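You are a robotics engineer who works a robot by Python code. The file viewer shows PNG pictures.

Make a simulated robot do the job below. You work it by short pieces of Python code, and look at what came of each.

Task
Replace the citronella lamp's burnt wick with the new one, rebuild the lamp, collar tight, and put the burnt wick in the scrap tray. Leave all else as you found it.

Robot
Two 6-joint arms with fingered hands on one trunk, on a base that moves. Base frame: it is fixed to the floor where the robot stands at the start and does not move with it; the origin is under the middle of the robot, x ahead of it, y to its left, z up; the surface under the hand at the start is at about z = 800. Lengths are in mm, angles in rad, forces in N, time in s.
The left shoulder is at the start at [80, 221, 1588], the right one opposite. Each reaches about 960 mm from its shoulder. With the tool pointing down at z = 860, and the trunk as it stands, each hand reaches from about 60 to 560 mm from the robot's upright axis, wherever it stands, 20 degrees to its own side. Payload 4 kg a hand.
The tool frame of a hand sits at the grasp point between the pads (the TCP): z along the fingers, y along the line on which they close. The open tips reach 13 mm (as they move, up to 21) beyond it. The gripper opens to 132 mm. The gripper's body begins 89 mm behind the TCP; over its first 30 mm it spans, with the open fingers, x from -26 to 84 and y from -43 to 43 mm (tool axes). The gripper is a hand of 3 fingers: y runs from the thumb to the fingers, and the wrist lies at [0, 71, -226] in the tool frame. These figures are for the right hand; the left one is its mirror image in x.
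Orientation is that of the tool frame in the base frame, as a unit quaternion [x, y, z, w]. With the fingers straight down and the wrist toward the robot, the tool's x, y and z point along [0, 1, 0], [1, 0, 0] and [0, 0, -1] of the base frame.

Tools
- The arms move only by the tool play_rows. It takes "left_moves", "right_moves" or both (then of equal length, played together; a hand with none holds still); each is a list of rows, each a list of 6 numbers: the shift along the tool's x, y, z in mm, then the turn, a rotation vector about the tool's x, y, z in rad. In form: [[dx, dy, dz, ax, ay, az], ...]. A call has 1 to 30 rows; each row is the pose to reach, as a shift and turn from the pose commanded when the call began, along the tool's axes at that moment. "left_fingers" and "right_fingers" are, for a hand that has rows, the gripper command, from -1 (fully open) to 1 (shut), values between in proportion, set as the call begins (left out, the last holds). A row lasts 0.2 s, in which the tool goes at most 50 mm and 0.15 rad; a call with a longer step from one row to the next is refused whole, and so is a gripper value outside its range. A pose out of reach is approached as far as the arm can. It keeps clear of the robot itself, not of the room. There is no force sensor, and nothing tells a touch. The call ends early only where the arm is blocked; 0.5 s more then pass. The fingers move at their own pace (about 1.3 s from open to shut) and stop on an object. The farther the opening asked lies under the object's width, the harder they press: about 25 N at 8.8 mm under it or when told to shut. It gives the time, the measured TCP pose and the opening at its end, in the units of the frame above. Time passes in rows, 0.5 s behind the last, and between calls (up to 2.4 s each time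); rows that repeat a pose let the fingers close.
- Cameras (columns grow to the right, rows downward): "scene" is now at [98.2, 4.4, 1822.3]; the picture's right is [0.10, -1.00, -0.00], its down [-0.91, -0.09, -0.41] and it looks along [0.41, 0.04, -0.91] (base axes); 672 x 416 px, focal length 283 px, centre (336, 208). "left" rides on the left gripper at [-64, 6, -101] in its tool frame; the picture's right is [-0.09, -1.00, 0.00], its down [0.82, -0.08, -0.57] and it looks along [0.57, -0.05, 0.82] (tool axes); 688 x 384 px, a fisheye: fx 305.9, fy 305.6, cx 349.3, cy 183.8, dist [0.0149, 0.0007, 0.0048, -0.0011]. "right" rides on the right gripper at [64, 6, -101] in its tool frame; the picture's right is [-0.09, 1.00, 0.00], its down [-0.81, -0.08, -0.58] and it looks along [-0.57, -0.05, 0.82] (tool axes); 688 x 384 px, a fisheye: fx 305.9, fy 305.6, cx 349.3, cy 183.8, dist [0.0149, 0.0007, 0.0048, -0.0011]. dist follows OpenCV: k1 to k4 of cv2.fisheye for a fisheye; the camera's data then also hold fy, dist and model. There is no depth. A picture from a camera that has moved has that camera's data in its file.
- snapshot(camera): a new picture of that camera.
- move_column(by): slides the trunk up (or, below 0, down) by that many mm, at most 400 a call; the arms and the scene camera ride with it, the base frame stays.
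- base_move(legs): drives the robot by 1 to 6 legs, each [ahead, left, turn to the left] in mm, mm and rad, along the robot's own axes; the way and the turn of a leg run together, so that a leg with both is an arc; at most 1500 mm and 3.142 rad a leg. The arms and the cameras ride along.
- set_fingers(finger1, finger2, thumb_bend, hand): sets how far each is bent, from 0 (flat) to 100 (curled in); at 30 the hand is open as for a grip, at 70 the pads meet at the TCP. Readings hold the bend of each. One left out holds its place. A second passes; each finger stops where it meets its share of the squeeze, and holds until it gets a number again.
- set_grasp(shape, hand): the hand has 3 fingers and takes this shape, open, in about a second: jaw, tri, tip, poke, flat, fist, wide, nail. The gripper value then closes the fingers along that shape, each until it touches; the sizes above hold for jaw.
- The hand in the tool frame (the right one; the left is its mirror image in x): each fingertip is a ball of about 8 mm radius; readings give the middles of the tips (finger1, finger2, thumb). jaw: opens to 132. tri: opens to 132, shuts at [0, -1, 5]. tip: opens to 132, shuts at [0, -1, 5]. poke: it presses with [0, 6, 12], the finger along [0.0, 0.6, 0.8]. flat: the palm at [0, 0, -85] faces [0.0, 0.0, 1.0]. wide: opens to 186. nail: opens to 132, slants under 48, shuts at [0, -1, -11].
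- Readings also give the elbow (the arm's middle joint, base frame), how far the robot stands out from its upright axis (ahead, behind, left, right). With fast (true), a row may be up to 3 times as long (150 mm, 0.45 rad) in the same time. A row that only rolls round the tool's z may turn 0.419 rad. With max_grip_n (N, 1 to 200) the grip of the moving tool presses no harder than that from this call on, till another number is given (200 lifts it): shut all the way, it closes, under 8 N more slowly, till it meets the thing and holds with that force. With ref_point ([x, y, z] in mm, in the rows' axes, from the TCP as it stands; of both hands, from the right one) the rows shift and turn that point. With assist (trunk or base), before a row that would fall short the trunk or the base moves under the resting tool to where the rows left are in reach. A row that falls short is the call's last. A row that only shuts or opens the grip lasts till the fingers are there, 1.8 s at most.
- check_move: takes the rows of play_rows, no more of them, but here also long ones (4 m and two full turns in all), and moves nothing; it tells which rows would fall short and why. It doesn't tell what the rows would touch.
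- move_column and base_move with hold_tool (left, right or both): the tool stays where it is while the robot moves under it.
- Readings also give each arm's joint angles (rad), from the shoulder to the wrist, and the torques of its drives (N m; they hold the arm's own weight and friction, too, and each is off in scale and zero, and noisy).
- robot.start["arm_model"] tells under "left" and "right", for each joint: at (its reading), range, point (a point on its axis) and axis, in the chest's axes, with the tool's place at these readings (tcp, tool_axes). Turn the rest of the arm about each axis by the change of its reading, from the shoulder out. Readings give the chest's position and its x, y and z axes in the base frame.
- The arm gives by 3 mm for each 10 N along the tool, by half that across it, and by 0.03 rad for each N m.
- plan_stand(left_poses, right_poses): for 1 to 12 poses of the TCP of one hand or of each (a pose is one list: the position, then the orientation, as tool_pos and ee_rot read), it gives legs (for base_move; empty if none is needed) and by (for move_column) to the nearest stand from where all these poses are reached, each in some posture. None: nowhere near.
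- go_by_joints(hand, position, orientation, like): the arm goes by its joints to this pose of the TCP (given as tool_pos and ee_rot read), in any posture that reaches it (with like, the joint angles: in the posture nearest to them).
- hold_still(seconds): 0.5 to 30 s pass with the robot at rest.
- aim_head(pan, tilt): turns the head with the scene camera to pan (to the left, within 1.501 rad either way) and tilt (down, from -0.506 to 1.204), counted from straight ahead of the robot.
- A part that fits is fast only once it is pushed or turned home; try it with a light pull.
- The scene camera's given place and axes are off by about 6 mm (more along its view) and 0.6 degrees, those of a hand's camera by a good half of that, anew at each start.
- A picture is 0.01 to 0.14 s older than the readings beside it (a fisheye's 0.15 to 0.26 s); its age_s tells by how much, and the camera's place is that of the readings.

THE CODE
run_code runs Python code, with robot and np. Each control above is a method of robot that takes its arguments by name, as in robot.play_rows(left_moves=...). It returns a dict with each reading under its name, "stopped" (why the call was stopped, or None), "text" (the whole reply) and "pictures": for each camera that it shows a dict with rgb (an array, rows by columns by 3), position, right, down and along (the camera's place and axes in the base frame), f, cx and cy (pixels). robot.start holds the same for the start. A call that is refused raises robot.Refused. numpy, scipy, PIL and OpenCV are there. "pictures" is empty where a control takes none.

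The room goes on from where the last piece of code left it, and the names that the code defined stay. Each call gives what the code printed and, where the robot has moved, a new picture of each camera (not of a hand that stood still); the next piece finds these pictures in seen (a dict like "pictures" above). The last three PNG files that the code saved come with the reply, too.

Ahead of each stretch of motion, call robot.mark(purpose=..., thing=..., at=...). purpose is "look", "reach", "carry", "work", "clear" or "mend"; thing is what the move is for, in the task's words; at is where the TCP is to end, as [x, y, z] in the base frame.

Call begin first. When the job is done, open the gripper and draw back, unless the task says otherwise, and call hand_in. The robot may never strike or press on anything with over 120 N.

Request:
begin()

```text
The code runs in /workdir/runs/start0.
time_s: 0.0
left_tool_pos: [564.4, 49.1, 964.3]
left_ee_rot: [0.708, 0.706, 0.0, -0.001]
left_grip_width: 131.9
left_shape: jaw
left_bend: [30.0, 30.0, 30.0]
left_fingertips: [[-12.4, 74.7, 4.5], [12.2, 73.4, 5.3], [0.9, -75.2, 3.8]]
left_joint angles: [-0.302, 0.642, 0.0, 0.688, 0.211, -1.995, 0.321]
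left_joint torques: [-1.18, 19.91, -1.29, 7.2, 0.56, -0.68, -0.04]
left_elbow: [323.2, 146.2, 1308.5]
right_tool_pos: [557.5, -394.7, 962.4]
right_ee_rot: [0.707, 0.707, 0.0, -0.001]
right_grip_width: 131.5
right_shape: jaw
right_bend: [30.0, 30.0, 30.0]
right_fingertips: [[11.9, 73.5, 5.2], [-11.5, 74.3, 4.8], [-0.2, -75.5, 4.6]]
right_joint angles: [0.307, 0.604, 0.0, 0.754, -0.216, -2.019, -0.333]
right_joint torques: [0.2, 17.26, -0.21, 6.52, 0.0, -0.57, -0.14]
right_elbow: [311.6, -294.3, 1302.6]
trunk travel left (down, up): [-840.0, 0.0]
robot x, y, heading: [2.1, 1.1, -0.0]
stands out: [699.0, 290.0, 309.0, 443.0]
chest position: [6.0, -1.1, 1588.4]
chest axes: [[1.0, 0.0, -0.0033], [0.0, 1.0, 0.0009], [0.0033, -0.0009, 1.0]]
head pan, tilt: [0.098, 1.145]
at 0 s; pictures: scene, right, left
```

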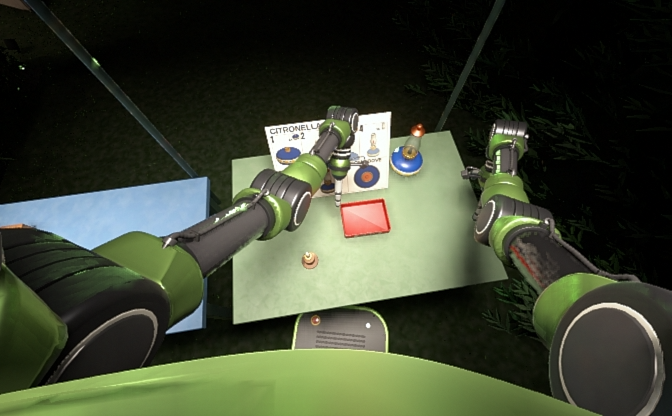

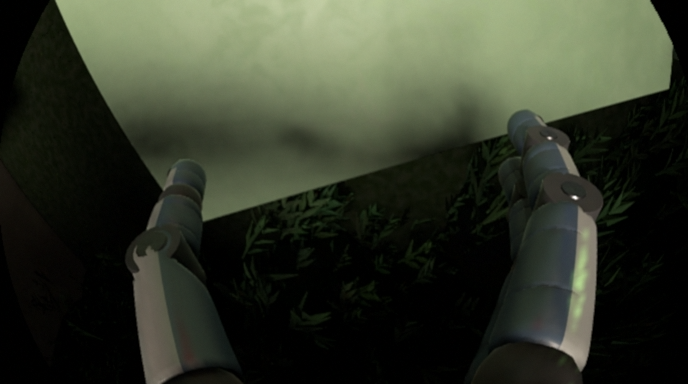

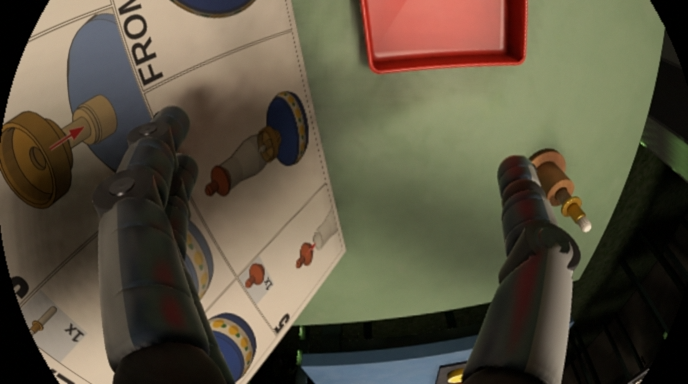

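```python
from PIL import Image
import cv2, json
print(robot.start.keys())
P=robot.start['pictures']
for k in P:
    print(k,{a:(b if a!='rgb' else b.shape) for a,b in P[k].items()})
print(robot.start['arm_model'])
def crop(img,x0,y0,x1,y1,s,name):
    im=Image.fromarray(img[y0:y1,x0:x1]).resize(((x1-x0)*s,(y1-y0)*s),Image.LANCZOS); im.save(name)
crop(P['scene']['rgb'],250,90,450,290,5,'a.png')
crop(P['scene']['rgb'],380,110,440,190,12,'b.png')
Image.fromarray(P['left']['rgb']).rotate(-90,expand=True).resize((768,1376),Image.LANCZOS).save('c.png')
```

```text
dict_keys(['stopped', 'text', 'time_s', 'left_tool_pos', 'left_ee_rot', 'left_grip_width', 'left_shape', 'left_bend', 'left_fingertips', 'left_joint angles', 'left_joint torques', 'left_elbow', 'right_tool_pos', 'right_ee_rot', 'right_grip_width', 'right_shape', 'right_bend', 'right_fingertips', 'right_joint angles', 'right_joint torques', 'right_elbow', 'trunk travel left (down, up)', 'robot x, y, heading', 'stands out', 'chest position', 'chest axes', 'head pan, tilt', 'pictures', 'arm_model'])
scene {'position': array([  98.2,    4.4, 1822.3]), 'right': array([ 0.0979, -0.9952, -0.0013]), 'down': array([-0.9077, -0.0888, -0.4102]), 'along': array([ 0.4081,  0.0413, -0.912 ]), 'f': 282.7, 'cx': 336.0, 'cy': 208.0, 'age_s': 0.03, 'rgb': (416, 672, 3)}
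right {'position': array([ 563.1, -329.3, 1062.4]), 'right': array([ 0.9958, -0.0913, -0.0013]), 'down': array([-0.074 , -0.8148,  0.5749]), 'along': array([-0.0536, -0.5725, -0.8182]), 'f': 305.9, 'cx': 349.3, 'cy': 183.8, 'fy': 305.6, 'dist': array([ 0.0149,  0.0007,  0.0048, -0.0011]), 'model': 'fisheye', 'age_s': 0.224, 'rgb': (384, 688, 3)}
left {'position': array([ 571.4,  -16.1, 1064.9]), 'right': array([-9.957e-01, -9.290e-02,  4.000e-04]), 'down': array([-0.0756,  0.8138,  0.5762]), 'along': array([-0.0538,  0.5736, -0.8174]), 'f': 305.9, 'cx': 349.3, 'cy': 183.8, 'fy': 305.6, 'dist': array([ 0.0149,  0.0007,  0.0048, -0.0011]), 'model': 'fisheye', 'age_s': 0.173, 'rgb': (384, 688, 3)}
{'left': {'at': [-0.30177, 0.64263, 0.0, 0.68679, 0.21031, -1.99439, 0.32184], 'range': [[-1.8675, 1.8675], [-1.15192, 2.16421], [0.0, 0.0], [0.03491, 2.56563], [-2.86234, 2.86234], [-2.00713, 2.00713], [-3.00197, 3.00197]], 'point': [[74.4, 222.4, 103.8], [74.7, 222.3, 0.2], [139.4, 202.2, -89.6], [319.2, 146.2, -276.4], [412.2, 117.3, -339.1], [628.0, 50.1, -393.9], [583.3, 50.1, -447.7]], 'axis': [[-0.0033, 0.0009, 1.0], [-0.2973, -0.9548, -0.0001], [0.0, 0.0, 0.0], [-0.2973, -0.9548, -0.0001], [-0.9279, 0.2889, 0.2357], [-0.2437, -0.9484, 0.2028], [0.6385, 0.0005, 0.7696]], 'slides': [False, False, False, False, False, False, False], 'tcp': [558.6, 49.9, -619.9], 'tool_axes': [[0.0003, 1.0, -0.0009], [1.0, -0.0003, 0.0055], [0.0055, -0.0009, -1.0]]}, 'right': {'at': [0.30648, 0.60301, 0.0, 0.75328, -0.21642, -2.01987, -0.33371], 'range': [[-1.8675, 1.8675], [-1.15192, 2.16421], [0.0, 0.0], [0.03491, 2.56563], [-2.86234, 2.86234], [-2.00713, 2.00713], [-3.00197, 3.00197]], 'point': [[74.4, -219.2, 104.2], [74.7, -219.3, 0.6], [135.9, -238.7, -91.8], [308.2, -293.2, -285.9], [402.7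, -323.1, -345.9], [619.5, -391.7, -394.6], [574.8, -391.7, -448.5]], 'axis': [[0.0033, -0.0009, -1.0], [-0.3016, -0.9534, -0.0001], [0.0, 0.0, 0.0], [-0.3016, -0.9534, -0.0001], [0.9323, -0.2949, -0.2095], [-0.2517, -0.9448, 0.2099], [-0.6387, -0.0008, -0.7694]], 'slides': [False, False, False, False, False, False, False], 'tcp': [550.0, -391.9, -620.6], 'tool_axes': [[-0.0003, 1.0, -0.0008], [1.0, 0.0003, 0.0053], [0.0053, -0.0008, -1.0]]}}
at 0 s; pictures: a.png, b.png, c.png
```

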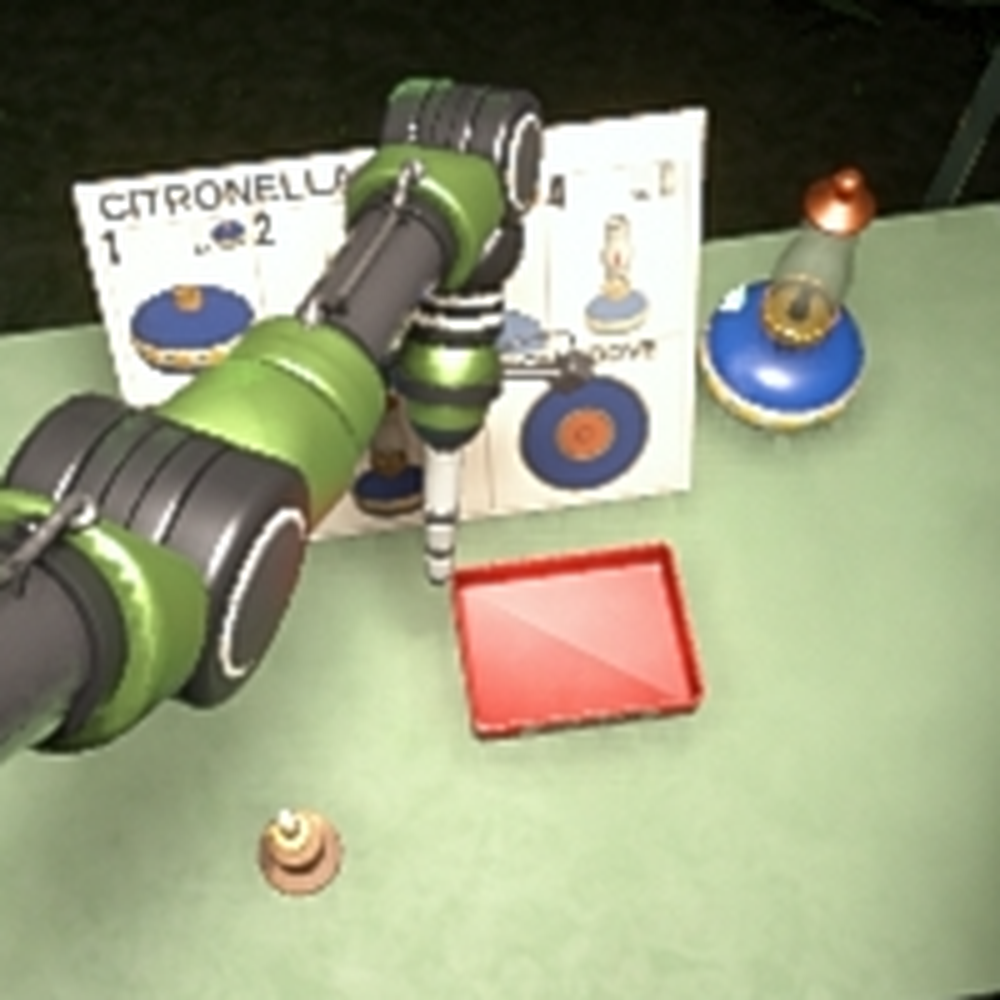

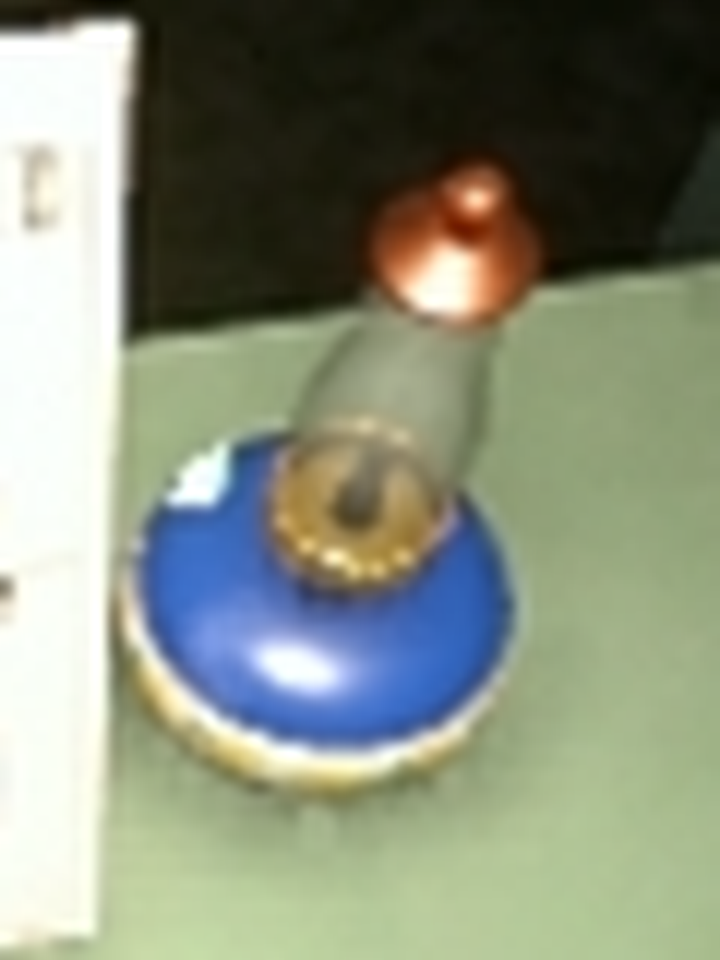

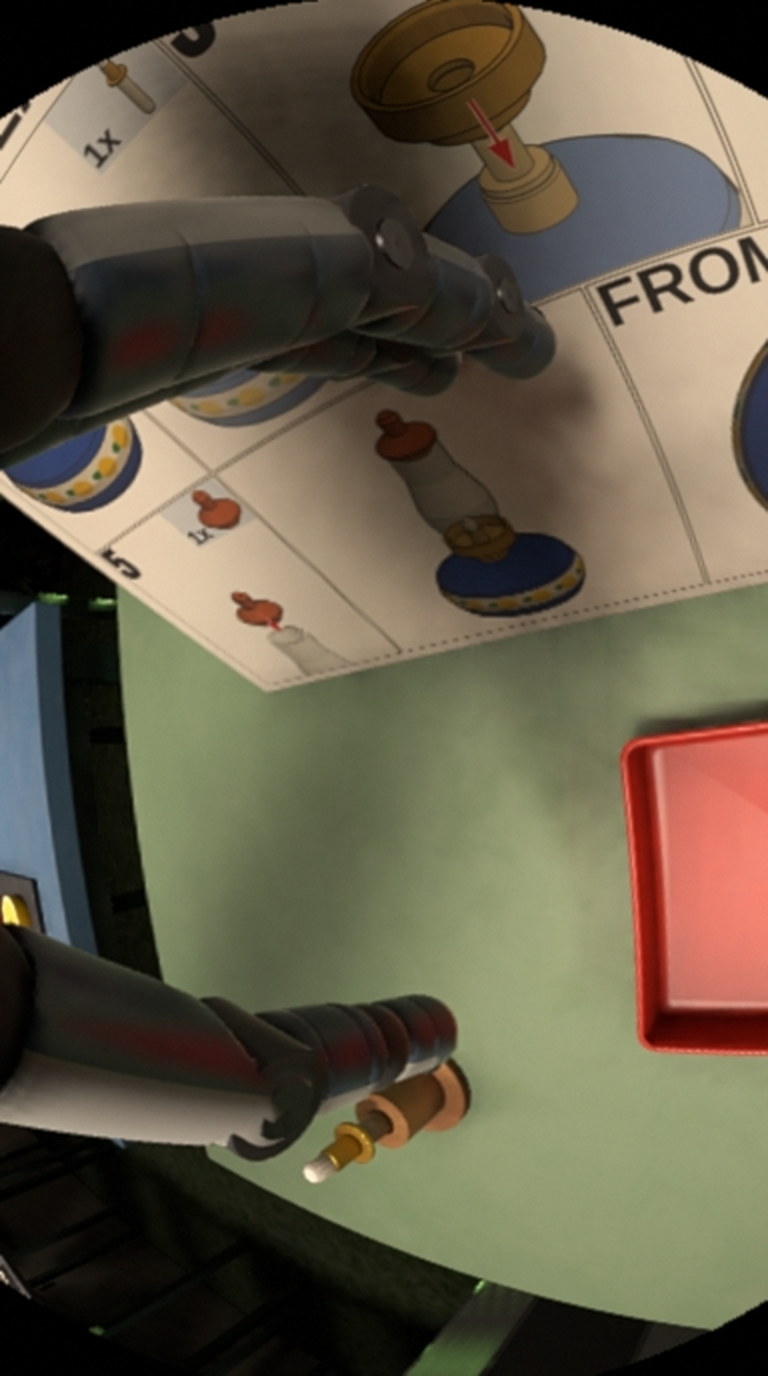

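```python
from scipy.spatial.transform import Rotation as Rot
from scipy.optimize import least_squares
np.set_printoptions(precision=2,suppress=True,linewidth=150)
def ray(c,u,v):
    if c.get('model')=='fisheye':
        x=(u-c['cx'])/c['f']; y=(v-c['cy'])/c['fy']; td=np.hypot(x,y); k=c['dist']; th=td
        for _ in range(20):
            th=td/(1+k[0]*th**2+k[1]*th**4+k[2]*th**6+k[3]*th**8)
        s=np.sin(th)/td if td>1e-9 else 1
        d=np.array([x*s,y*s,np.cos(th)])
    else:
        d=np.array([(u-c['cx'])/c['f'],(v-c['cy'])/c['f'],1.])
    w=d[0]*c['right']+d[1]*c['down']+d[2]*c['along']
    return w/np.linalg.norm(w)
def proj(c,p):
    p=np.asarray(p,float); q=p-c['position']
    x=q@c['right']; y=q@c['down']; z=q@c['along']
    if c.get('model')=='fisheye':
        r=np.hypot(x,y); th=np.arctan2(r,z); k=c['dist']
        td=th*(1+k[0]*th**2+k[1]*th**4+k[2]*th**6+k[3]*th**8)
        s=td/np.maximum(r,1e-9)
        return np.stack([c['cx']+c['f']*x*s,c['cy']+c['fy']*y*s],-1)
    return np.stack([c['cx']+c['f']*x/z,c['cy']+c['f']*y/z],-1)
def onz(c,u,v,z):
    d=ray(c,u,v); return c['position']+d*(z-c['position'][2])/d[2]
def tri(obs):
    A=np.zeros((3,3));b=np.zeros(3)
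    for c,u,v in obs:
        d=ray(c,u,v);M=np.eye(3)-np.outer(d,d);A+=M;b+=M@c['position']
    p=np.linalg.solve(A,b)
    return p,[np.linalg.norm(np.cross(p-c['position'],ray(c,u,v))) for c,u,v in obs]
S0=P['scene'];L0=P['left'];R0=P['right']
def sc(a,b): return (250+a/5-.5,90+b/5-.5)
def lc(a,b): return (b/2-.5,384-a/2-.5)
print('wick tip',tri([(S0,*sc(288,817)),(L0,*lc(314,1172))]))
print('tray c1',tri([(S0,*sc(455,570)),(L0,*lc(626,748))]))
print('tray c2',tri([(S0,*sc(478,735)),(L0,*lc(643,1048))]))
for n,(a,b) in dict(stand=(301,853),t1=(455,570),t2=(668,545),t3=(703,700),t4=(478,735),card_br=(692,490),card_bl=(310,540)).items():
    print(n,onz(S0,*sc(a,b),800),onz(S0,*sc(a,b),820))
print('card bl',onz(L0,*lc(268,690),800))
for n,(u,v) in dict(tbl1=(233,160),tbl2=(451,131),tbl3=(507,279),tbl4=(233,324)).items(): print(n,onz(S0,u,v,800))
def sb(a,b): return (380+a/12-.5,110+b/12-.5)
for z in [800,820,840,860]: print(z,onz(S0,*sb(322,590),z),onz(S0,*sb(118,590),z),onz(S0,*sb(518,590),z))
for z in [860,880,900]: print('collar',z,onz(S0,*sb(362,505),z),onz(S0,*sb(272,505),z),onz(S0,*sb(455,505),z))
for z in [980,1000,1020,1040]: print('cap',z,onz(S0,*sb(455,255),z),onz(S0,*sb(478,185),z))
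for z in [1000,1020,1040,1060]: print('card top',z,onz(S0,*sc(75,185),z),onz(S0,*sc(706,108),z))
```

```text
wick tip (array([337.4 , 125.97, 902.22]), [np.float64(0.15803416671430034), np.float64(0.1580341667142954)])
tray c1 (array([550.04,  33.27, 857.84]), [np.float64(0.2686058926823431), np.float64(0.2686058926823491)])
tray c2 (array([428.18,   7.33, 839.42]), [np.float64(2.625478000068212), np.float64(2.625478000068203)])
stand [338.08 126.06 800.  ] [333.39 123.68 820.  ]
t1 [577.02  34.74 800.  ] [567.65  34.14 820.  ]
t2 [ 615.83 -133.88  800.  ] [ 605.71 -131.17  820.  ]
t3 [ 485.91 -164.53  800.  ] [ 478.32 -161.23  820.  ]
t4 [441.05   4.74 800.  ] [434.34   4.73 820.  ]
card_br [ 668.02 -151.95  800.  ] [ 656.87 -148.89  820.  ]
card_bl [592.25 153.58 800.  ] [582.59 150.66 820.  ]
card bl [550.55 272.16 800.  ]
tbl1 [737.59 513.16 800.  ]
tbl2 [ 985.64 -428.82  800.  ]
tbl3 [ 339.08 -582.31  800.  ]
tbl4 [ 98.18 352.28 800.  ]
800 [ 816.65 -227.6   800.  ] [ 809.56 -154.85  800.  ] [ 823.47 -297.49  800.  ]
820 [ 802.6  -223.07  820.  ] [ 795.64 -151.73  820.  ] [ 809.28 -291.59  820.  ]
840 [ 788.54 -218.53  840.  ] [ 781.73 -148.62  840.  ] [ 795.09 -285.68  840.  ]
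860 [ 774.49 -213.99  860.  ] [ 767.81 -145.5   860.  ] [ 780.9  -279.78  860.  ]
collar 860 [ 810.54 -227.71  860.  ] [ 807.56 -197.12  860.  ] [ 813.61 -259.31  860.  ]
collar 880 [ 795.73 -222.88  880.  ] [ 792.81 -192.93  880.  ] [ 798.75 -253.83  880.  ]
collar 900 [ 780.93 -218.06  900.  ] [ 778.07 -188.74  900.  ] [ 783.88 -248.35  900.  ]
cap 980 [ 818.46 -228.25  980.  ] [ 846.78 -235.97  980.  ]
cap 1000 [ 801.36 -222.73 1000.  ] [ 829.01 -230.26 1000.  ]
cap 1020 [ 784.25 -217.21 1020.  ] [ 811.23 -224.55 1020.  ]
cap 1040 [ 767.15 -211.68 1040.  ] [ 793.46 -218.84 1040.  ]
card top 1000 [ 766.7  334.6 1000. ] [ 884.83 -124.36 1000.  ]
card top 1020 [ 750.45  326.57 1020.  ] [ 865.69 -121.22 1020.  ]
card top 1040 [ 734.19  318.54 1040.  ] [ 846.56 -118.09 1040.  ]
card top 1060 [ 717.93  310.51 1060.  ] [ 827.43 -114.96 1060.  ]
at 0 s; pictures: none, as the robot has not moved
```

```python
def warp(c,o,ex,ey,w,h,s=2.0):
    X,Y=np.meshgrid(np.arange(int(w*s))/s,np.arange(int(h*s))/s)
    p=o+X[...,None]*ex+Y[...,None]*ey
    uv=proj(c,p).astype(np.float32)
    return cv2.remap(c['rgb'],uv[...,0],uv[...,1],cv2.INTER_CUBIC)
bl=np.array([550.5,272,800]);br=np.array([668,-152,800.]);tl=np.array([718,310.5,1060]);tr=np.array([827,-115,1060.])
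ex=(br-bl)/np.linalg.norm(br-bl);ey=((bl-tl)+(br-tr));ey-=ex*(ey@ex);ey/=np.linalg.norm(ey)
o=bl-ey*330-ex*20
a=warp(L0,o,ex,ey,480,350);b=warp(S0,o,ex,ey,480,350)
a=(255*(a/255.)**0.6).astype(np.uint8);b=(255*(b/255.)**2).astype(np.uint8)
Image.fromarray(np.vstack([a,b])).save('a.png')
g=(255*(S0['rgb']/255.)**0.45).astype(np.uint8)
Image.fromarray(g).resize((1344,832),Image.LANCZOS).save('b.png')
g=np.vstack([(255*(c['rgb']/255.)**0.45).astype(np.uint8) for c in (L0,R0)])
Image.fromarray(g).resize((1032,1152),Image.LANCZOS).save('c.png')
AM=robot.start['arm_model']
def fk(h,q,pts=False):
    m=AM[h];R=np.eye(3);t=np.zeros(3);ps=[]
    for i in range(7):
        ax=np.array(m['axis'][i]);p=np.array(m['point'][i])
        ps.append(R@p+t)
        if np.linalg.norm(ax)<.5: continue
        Ri=Rot.from_rotvec(ax/np.linalg.norm(ax)*(q[i]-m['at'][i])).as_matrix()
        t=t+R@(p-Ri@p);R=R@Ri
    T=R@np.array(m['tool_axes']).T
    return (R@np.array(m['tcp'])+t,T,ps) if pts else (R@np.array(m['tcp'])+t,T)
print(fk('left',robot.start['left_joint angles']))
print(robot.start['text'])
```

```text
(array([ 558.41,   49.59, -619.86]), array([[ 0.  ,  1.  ,  0.01],
       [ 1.  , -0.  , -0.  ],
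       [-0.  ,  0.01, -1.  ]]))
time_s: 0.0
left_tool_pos: [564.4, 49.1, 964.3]
left_ee_rot: [0.708, 0.706, 0.0, -0.001]
left_grip_width: 131.9
left_shape: jaw
left_bend: [30.0, 30.0, 30.0]
left_fingertips: [[-12.4, 74.7, 4.5], [12.2, 73.4, 5.3], [0.9, -75.2, 3.8]]
left_joint angles: [-0.302, 0.642, 0.0, 0.688, 0.211, -1.995, 0.321]
left_joint torques: [-1.18, 19.91, -1.29, 7.2, 0.56, -0.68, -0.04]
left_elbow: [323.2, 146.2, 1308.5]
right_tool_pos: [557.5, -394.7, 962.4]
right_ee_rot: [0.707, 0.707, 0.0, -0.001]
right_grip_width: 131.5
right_shape: jaw
right_bend: [30.0, 30.0, 30.0]
right_fingertips: [[11.9, 73.5, 5.2], [-11.5, 74.3, 4.8], [-0.2, -75.5, 4.6]]
right_joint angles: [0.307, 0.604, 0.0, 0.754, -0.216, -2.019, -0.333]
right_joint torques: [0.2, 17.26, -0.21, 6.52, 0.0, -0.57, -0.14]
right_elbow: [311.6, -294.3, 1302.6]
trunk travel left (down, up): [-840.0, 0.0]
robot x, y, heading: [2.1, 1.1, -0.0]
stands out: [699.0, 290.0, 309.0, 443.0]
chest position: [6.0, -1.1, 1588.4]
chest axes: [[1.0, 0.0, -0.0033], [0.0, 1.0, 0.0009], [0.0033, -0.0009, 1.0]]
head pan, tilt: [0.098, 1.145]
at 0 s; pictures: a.png, b.png, c.png
```

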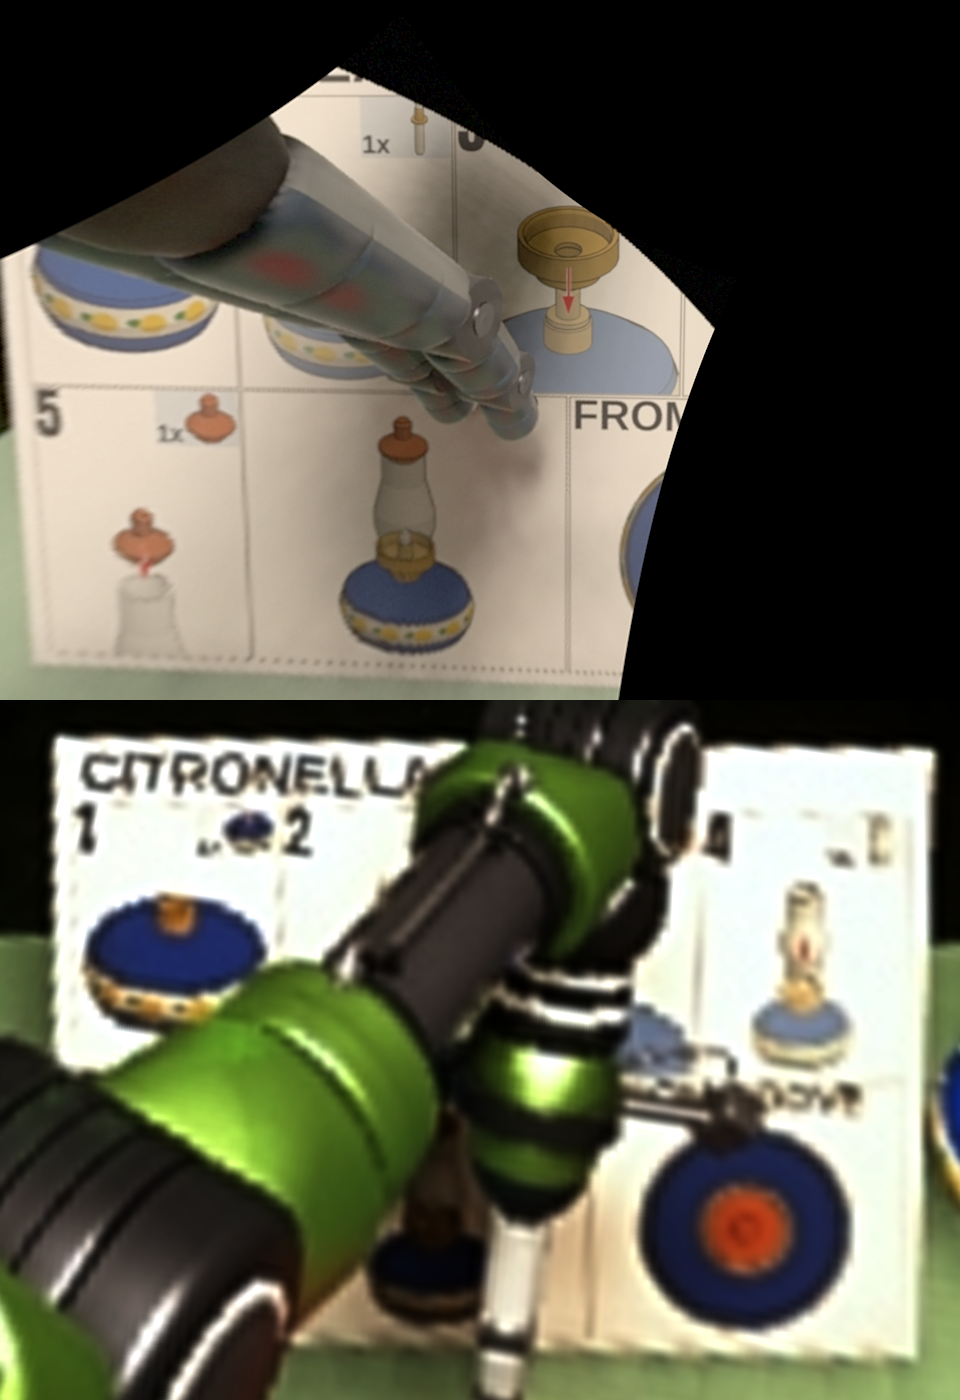

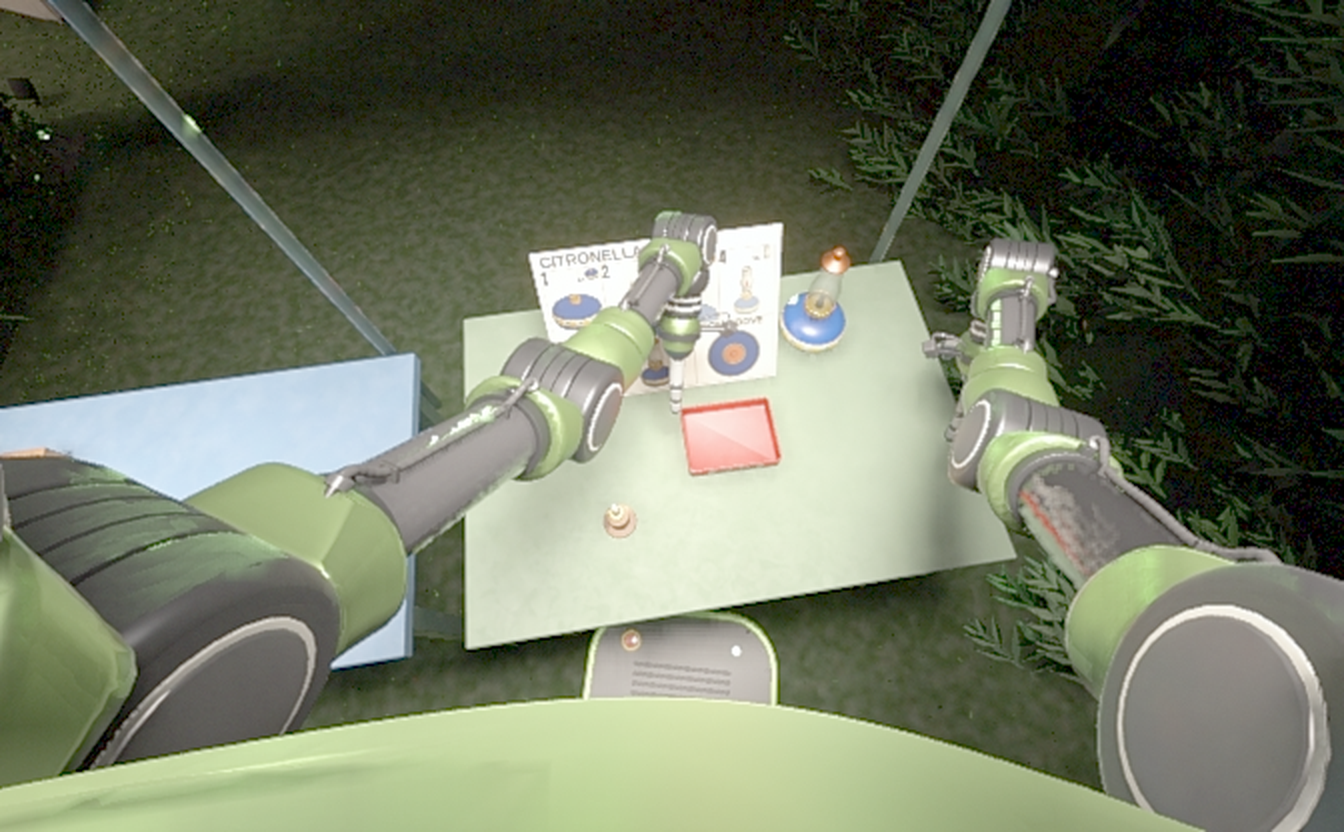

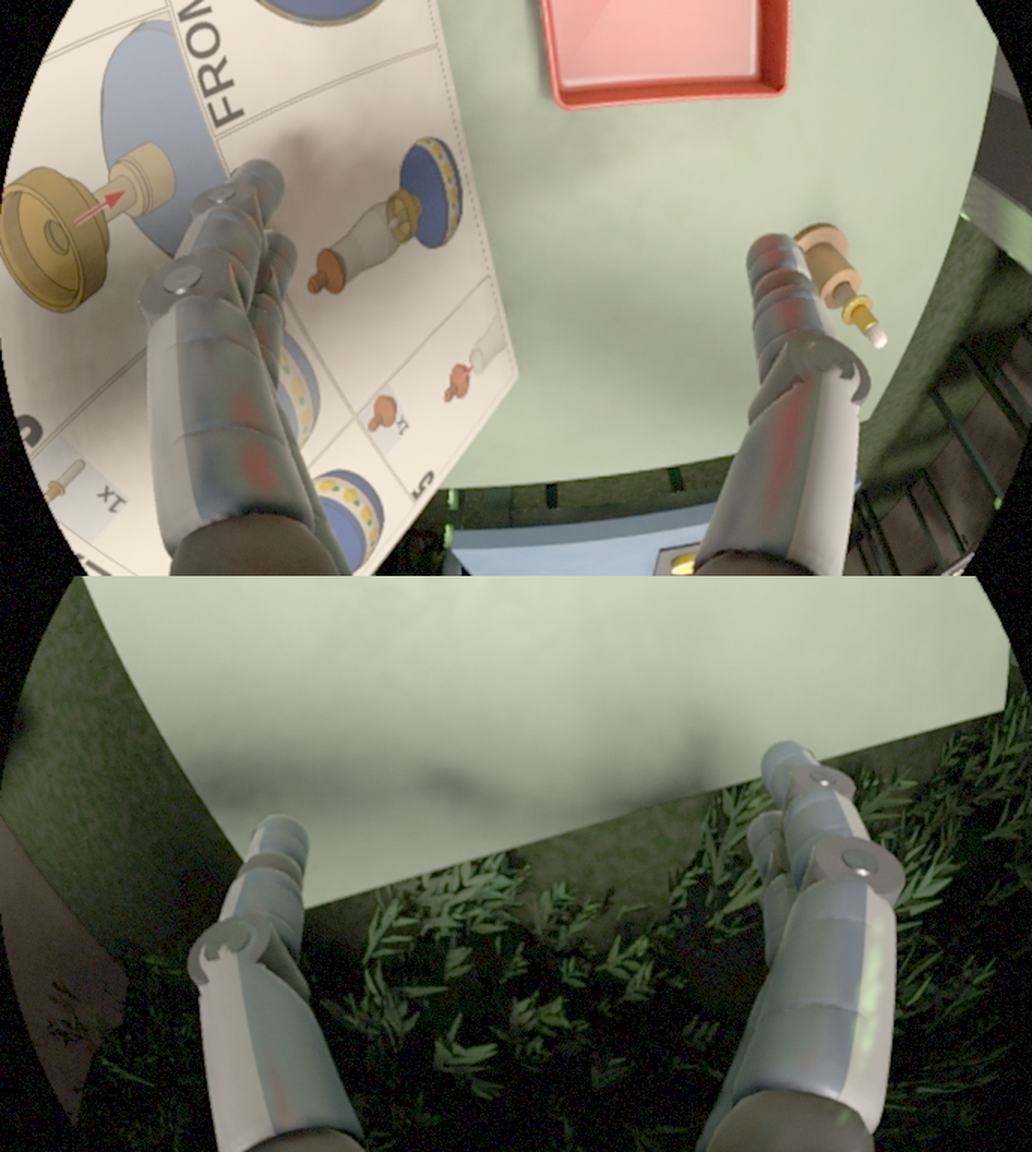

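```python
print(tri([(S0,451,131),(R0,204,220)]),tri([(S0,507,279),(R0,671,88)]))
print(tri([(S0,233,324),(L0,*lc(208,1150))]))
a=warp(L0,bl-ey*130+ex*140,ex,ey,100,130,s=8)
Image.fromarray((255*(a/a.max())**0.6).astype(np.uint8)).save('a.png')
a=warp(L0,bl-ey*250+ex*215,ex,ey,110,130,s=8)
Image.fromarray((255*(a/a.max())**0.6).astype(np.uint8)).save('b.png')
crop(L0['rgb'],500,130,620,250,8,'c.png')
IDX=[0,1,3,4,5,6]
def ik(h,p,T,q0,it=60):
    # p,T in chest frame ; no limits
    q=np.array(q0,float);m=AM[h]
    for _ in range(it):
        R=np.eye(3);t=np.zeros(3);A=[];Pp=[]
        for i in IDX:
            ax=np.array(m['axis'][i]);ax=ax/np.linalg.norm(ax);pp=np.array(m['point'][i])
            A.append(R@ax);Pp.append(R@pp+t)
            Ri=cv2.Rodrigues(ax*(q[i]-m['at'][i]))[0]
            t=t+R@(pp-Ri@pp);R=R@Ri
        pc=R@np.array(m['tcp'])+t;Tc=R@np.array(m['tool_axes']).T
        e=np.r_[(p-pc)/300,cv2.Rodrigues(T@Tc.T)[0].ravel()]
        if np.linalg.norm(e)<1e-3: return q,True
        J=np.array([np.r_[np.cross(a,pc-b)/300,a] for a,b in zip(A,Pp)]).T
        dq=np.linalg.solve(J.T@J+1e-3*np.eye(6),J.T@e);n=np.abs(dq).max()
        if n>.4:dq*=.4/n
        q[IDX]+=dq
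        q[3]=max(q[3],0.03)
    return q,False
def margin(h,q):
    r=np.array(AM[h]['range']);return min(min(q[i]-r[i,0],r[i,1]-q[i]) for i in IDX)
def wrap(a): return (a+np.pi)%(2*np.pi)-np.pi
def ik_all(h,p,T):
    q,ok=ik(h,p,T,AM[h]['at'])
    if not ok:
        q,ok=ik(h,p,T,[0,.6,0,1,1.5,-1,0])
        if not ok: return []
    q=wrap(q);q2=q.copy();q2[4]=wrap(q[4]+np.pi);q2[5]=-q[5];q2[6]=wrap(q[6]+np.pi)
    return sorted([q,q2],key=lambda a:a[5])
def down(phi):
    # tool down, tool y (and the wrist) toward heading phi (deg)
    y=np.array([np.cos(np.radians(phi)),np.sin(np.radians(phi)),0]);z=np.array([0,0,-1.]);return np.c_[np.cross(y,z),y,z]
def tochest(p,T,base,cz):
    Rb=Rot.from_euler('z',base[2]).as_matrix()
    return Rb.T@(np.array(p,float)-np.array([base[0],base[1],0]))-np.array([4,0,cz]),Rb.T@T
for h in ['left','right']:
  for cz in [1400,1300]:
    print(h,cz)
    for phi in range(0,360,30):
        s=ik_all(h,*tochest([790,-220,885],down(phi),(110,-200,0),cz))
        print(phi,[ (np.round(q[IDX],2).tolist(),round(margin(h,q),2)) for q in s])
```

```text
(array([ 648.22, -252.76, 1176.44]), [np.float64(15.808278715565175), np.float64(15.808278715564947)]) (array([ 217.56, -280.73, 1295.34]), [np.float64(15.290624309937694), np.float64(15.290624309937561)])
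(array([ 99.56, 358.14, 790.32]), [np.float64(2.800654584231369), np.float64(2.8006545842313058)])
left 1400
0 []
30 []
60 []
90 [([-0.28, 0.75, 0.81, 0.68, -1.39, 1.78], np.float64(0.62)), ([-0.28, 0.75, 0.81, -2.46, 1.39, -1.36], np.float64(0.4))]
120 [([-0.31, 0.62, 1.03, 0.49, -1.15, 2.32], np.float64(0.68)), ([-0.31, 0.62, 1.03, -2.65, 1.15, -0.82], np.float64(0.21))]
150 [([-0.37, 0.57, 1.13, 0.12, -1.01, 2.96], np.float64(0.05)), ([-0.37, 0.57, 1.13, -3.02, 1.01, -0.18], np.float64(-0.16))]
180 [([-0.43, 0.58, 1.1, -0.31, -1.06, -2.65], np.float64(0.35)), ([-0.43, 0.58, 1.1, 2.83, 1.06, 0.49], np.float64(0.03))]
210 [([-0.48, 0.67, 0.95, -0.6, -1.26, -2.06], np.float64(0.75)), ([-0.48, 0.67, 0.95, 2.54, 1.26, 1.08], np.float64(0.32))]
240 [([-0.49, 0.84, 0.64, -0.7, -1.48, -1.54], np.float64(0.52)), ([-0.49, 0.84, 0.64, 2.44, 1.48, 1.6], np.float64(0.42))]
270 []
300 []
330 []
left 1300
0 []
30 [([-0.3, 1.13, 0.35, 0.53, -1.95, 0.91], np.float64(0.06)), ([-0.3, 1.13, 0.35, -2.61, 1.95, -2.23], np.float64(0.06))]
60 [([-0.28, 0.9, 0.82, 0.7, -1.84, 1.48], np.float64(0.17)), ([-0.28, 0.9, 0.82, -2.44, 1.84, -1.66], np.float64(0.17))]
90 [([-0.28, 0.76, 1.09, 0.67, -1.61, 1.96], np.float64(0.4)), ([-0.28, 0.76, 1.09, -2.47, 1.61, -1.18], np.float64(0.39))]
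120 [([-0.31, 0.66, 1.26, 0.45, -1.39, 2.45], np.float64(0.56)), ([-0.31, 0.66, 1.26, -2.69, 1.39, -0.7], np.float64(0.18))]
150 [([-0.37, 0.61, 1.35, 0.11, -1.27, 2.99], np.float64(0.01)), ([-0.37, 0.61, 1.35, -3.04, 1.27, -0.15], np.float64(-0.17))]
180 [([-0.43, 0.63, 1.32, -0.28, -1.31, -2.73], np.float64(0.27)), ([-0.43, 0.63, 1.32, 2.86, 1.31, 0.41], np.float64(0.0))]
210 [([-0.47, 0.7, 1.19, -0.57, -1.48, -2.21], np.float64(0.52)), ([-0.47, 0.7, 1.19, 2.57, 1.48, 0.93], np.float64(0.29))]
240 [([-0.49, 0.82, 0.97, -0.71, -1.72, -1.74], np.float64(0.29)), ([-0.49, 0.82, 0.97, 2.44, 1.72, 1.4], np.float64(0.29))]
270 [([-0.48, 0.99, 0.65, -0.65, -1.93, -1.23], np.float64(0.08)), ([-0.48, 0.99, 0.65, 2.49, 1.93, 1.91], np.float64(0.08))]
300 []
330 []
right 1400
0 []
30 []
60 []
90 [([-0.42, 1.0, 0.33, -0.63, -1.64, -1.09], np.float64(0.29)), ([-0.42, 1.0, 0.33, 2.52, 1.64, 2.05], np.float64(0.29))]
120 [([-0.43, 0.74, 0.83, -0.69, -1.51, -1.64], np.float64(0.5)), ([-0.43, 0.74, 0.83, 2.45, 1.51, 1.5], np.float64(0.41))]
150 [([-0.41, 0.6, 1.07, -0.57, -1.26, -2.15], np.float64(0.74)), ([-0.41, 0.6, 1.07, 2.57, 1.26, 1.0], np.float64(0.29))]
180 [([-0.36, 0.53, 1.19, -0.26, -1.07, -2.73], np.float64(0.27)), ([-0.36, 0.53, 1.19, 2.88, 1.07, 0.41], np.float64(-0.02))]
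210 [([-0.3, 0.52, 1.2, 0.17, -1.05, 2.88], np.float64(0.12)), ([-0.3, 0.52, 1.2, -2.97, 1.05, -0.26], np.float64(-0.11))]
240 [([-0.24, 0.58, 1.1, 0.52, -1.21, 2.27], np.float64(0.73)), ([-0.24, 0.58, 1.1, -2.62, 1.21, -0.87], np.float64(0.24))]
270 [([-0.21, 0.7, 0.89, 0.69, -1.46, 1.75], np.float64(0.55)), ([-0.21, 0.7, 0.89, -2.45, 1.46, -1.39], np.float64(0.41))]
300 [([-0.21, 0.9, 0.51, 0.66, -1.65, 1.24], np.float64(0.36)), ([-0.21, 0.9, 0.51, -2.48, 1.65, -1.91], np.float64(0.36))]
330 []
right 1300
0 []
30 []
60 [([-0.39, 1.06, 0.5, -0.47, -2.1, -0.79], np.float64(-0.09)), ([-0.39, 1.06, 0.5, 2.67, 2.1, 2.36], np.float64(-0.09))]
90 [([-0.42, 0.89, 0.84, -0.68, -1.96, -1.34], np.float64(0.04)), ([-0.42, 0.89, 0.84, 2.46, 1.96, 1.8], np.float64(0.04))]
120 [([-0.43, 0.75, 1.1, -0.7, -1.73, -1.82], np.float64(0.28)), ([-0.43, 0.75, 1.1, 2.44, 1.73, 1.32], np.float64(0.28))]
150 [([-0.41, 0.64, 1.29, -0.54, -1.49, -2.29], np.float64(0.52)), ([-0.41, 0.64, 1.29, 2.6, 1.49, 0.85], np.float64(0.26))]
180 [([-0.36, 0.58, 1.4, -0.23, -1.32, -2.8], np.float64(0.2)), ([-0.36, 0.58, 1.4, 2.91, 1.32, 0.34], np.float64(-0.05))]
210 [([-0.3, 0.57, 1.41, 0.15, -1.3, 2.93], np.float64(0.08)), ([-0.3, 0.57, 1.41, -2.99, 1.3, -0.22], np.float64(-0.13))]
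240 [([-0.24, 0.62, 1.32, 0.49, -1.44, 2.4], np.float64(0.57)), ([-0.24, 0.62, 1.32, -2.65, 1.44, -0.74], np.float64(0.21))]
270 [([-0.21, 0.72, 1.15, 0.69, -1.67, 1.92], np.float64(0.34)), ([-0.21, 0.72, 1.15, -2.46, 1.67, -1.22], np.float64(0.34))]
300 [([-0.21, 0.85, 0.9, 0.71, -1.91, 1.45], np.float64(0.09)), ([-0.21, 0.85, 0.9, -2.43, 1.91, -1.69], np.float64(0.09))]
330 [([-0.24, 1.02, 0.59, 0.54, -2.08, 0.92], np.float64(-0.08)), ([-0.24, 1.02, 0.59, -2.6, 2.08, -2.22], np.float64(-0.08))]
at 0 s; pictures: a.png, b.png, c.png
```

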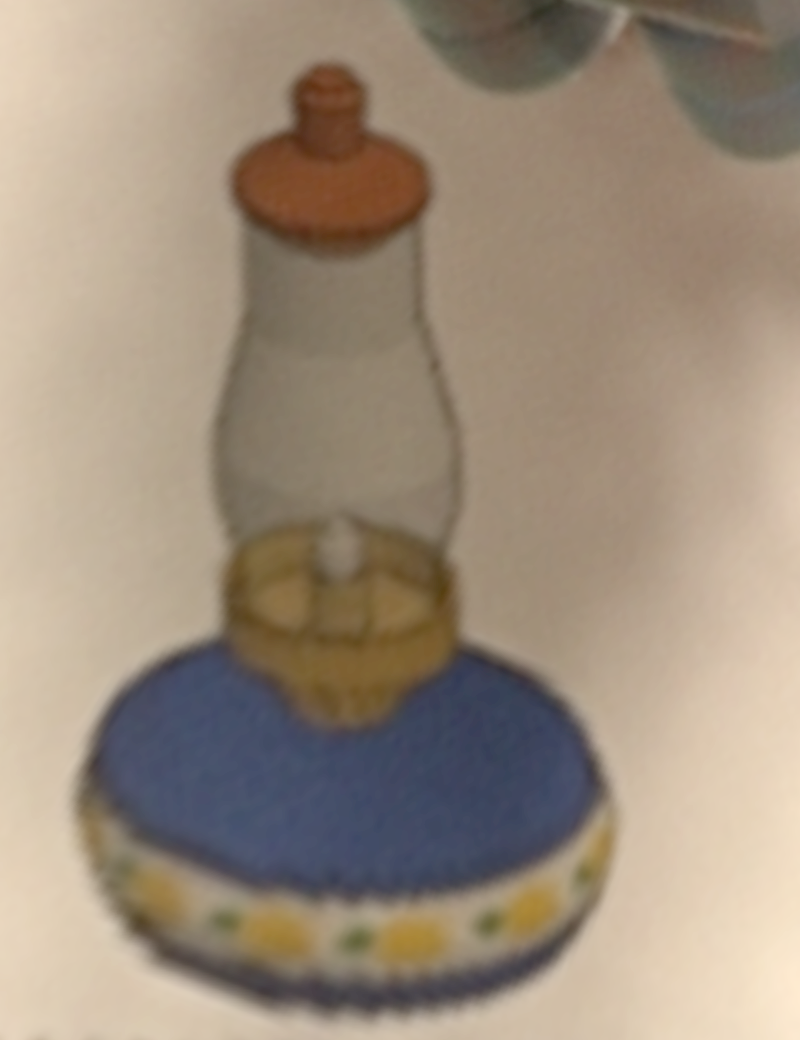

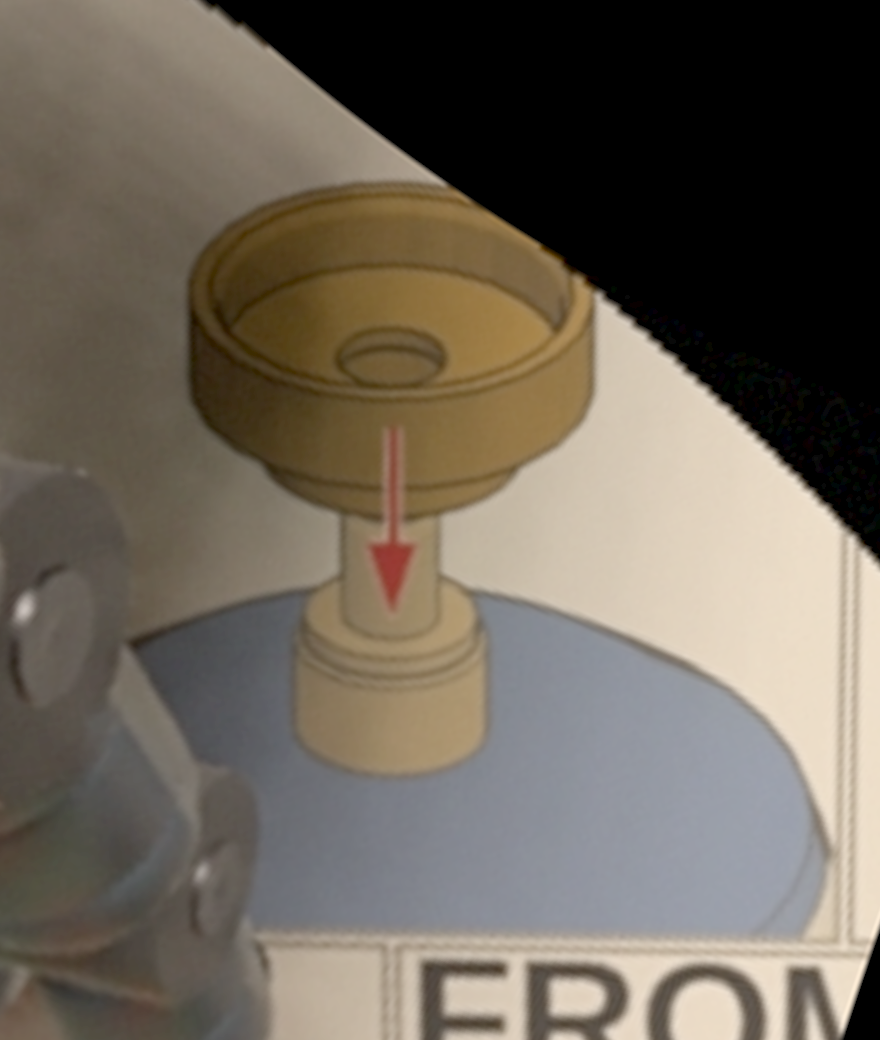

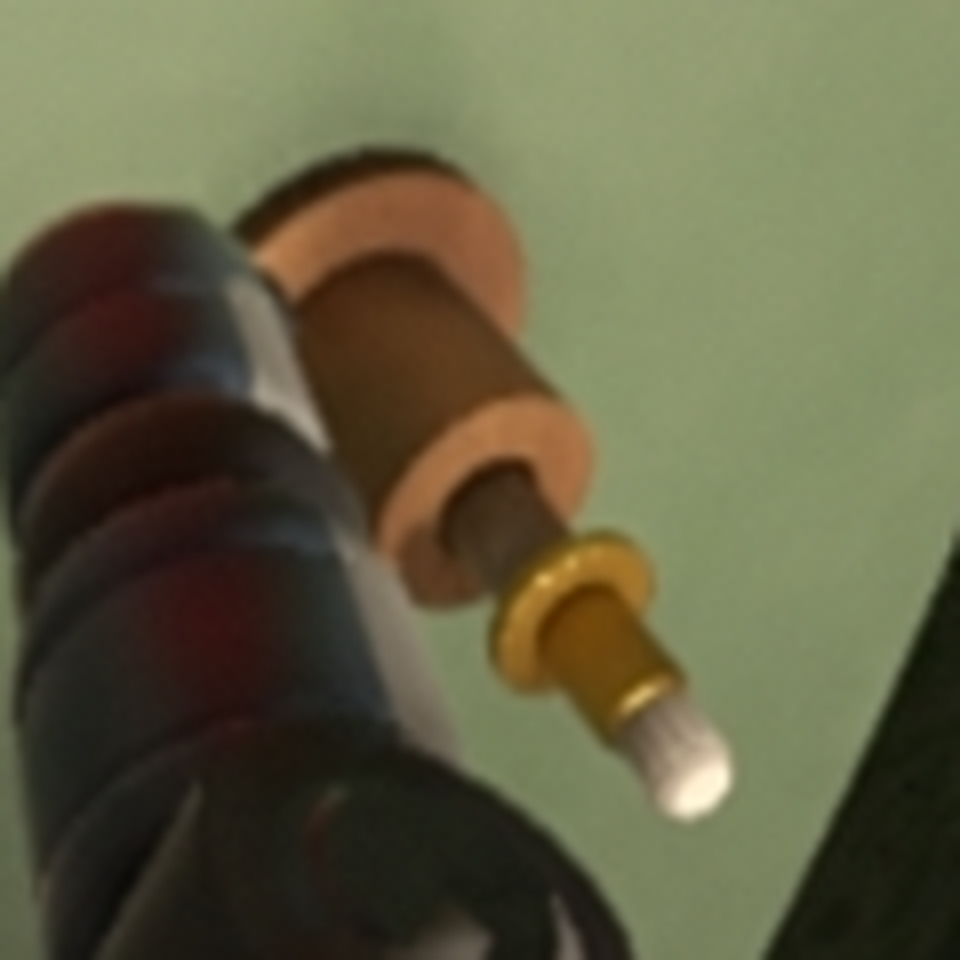

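```python
print(tri([(S0,451,131),(R0,671,88)]),tri([(S0,507,279),(R0,204,220)]))
def snap(cam,n=1):
    cs=[robot.snapshot(camera=cam)['pictures'][cam] for _ in range(n)]
    c=dict(cs[-1]);c['f32']=np.mean([x['rgb'].astype(np.float32) for x in cs],0);c['rgb']=np.clip(c['f32']+.5,0,255).astype(np.uint8);return c
S1=snap('scene',10)
def gam(c,g=.45,k=1): return (255*np.clip(k*c['f32']/255.,0,1)**g).astype(np.uint8)
crop(gam(S1,.5,4),190,260,530,370,4,'a.png')
crop(S1['rgb'],380,110,440,190,12,'b.png')
L1=snap('left',6)
crop(gam(L1,.5,3),280,280,688,384,3,'c.png')
```

```text
(array([ 970.5 , -411.57,  807.79]), [np.float64(13.22048570299013), np.float64(13.220485702989885)]) (array([ 340.79, -583.59,  777.63]), [np.float64(10.290416320611364), np.float64(10.29041632061118)])
at 0 s; pictures: a.png, b.png, c.png
```

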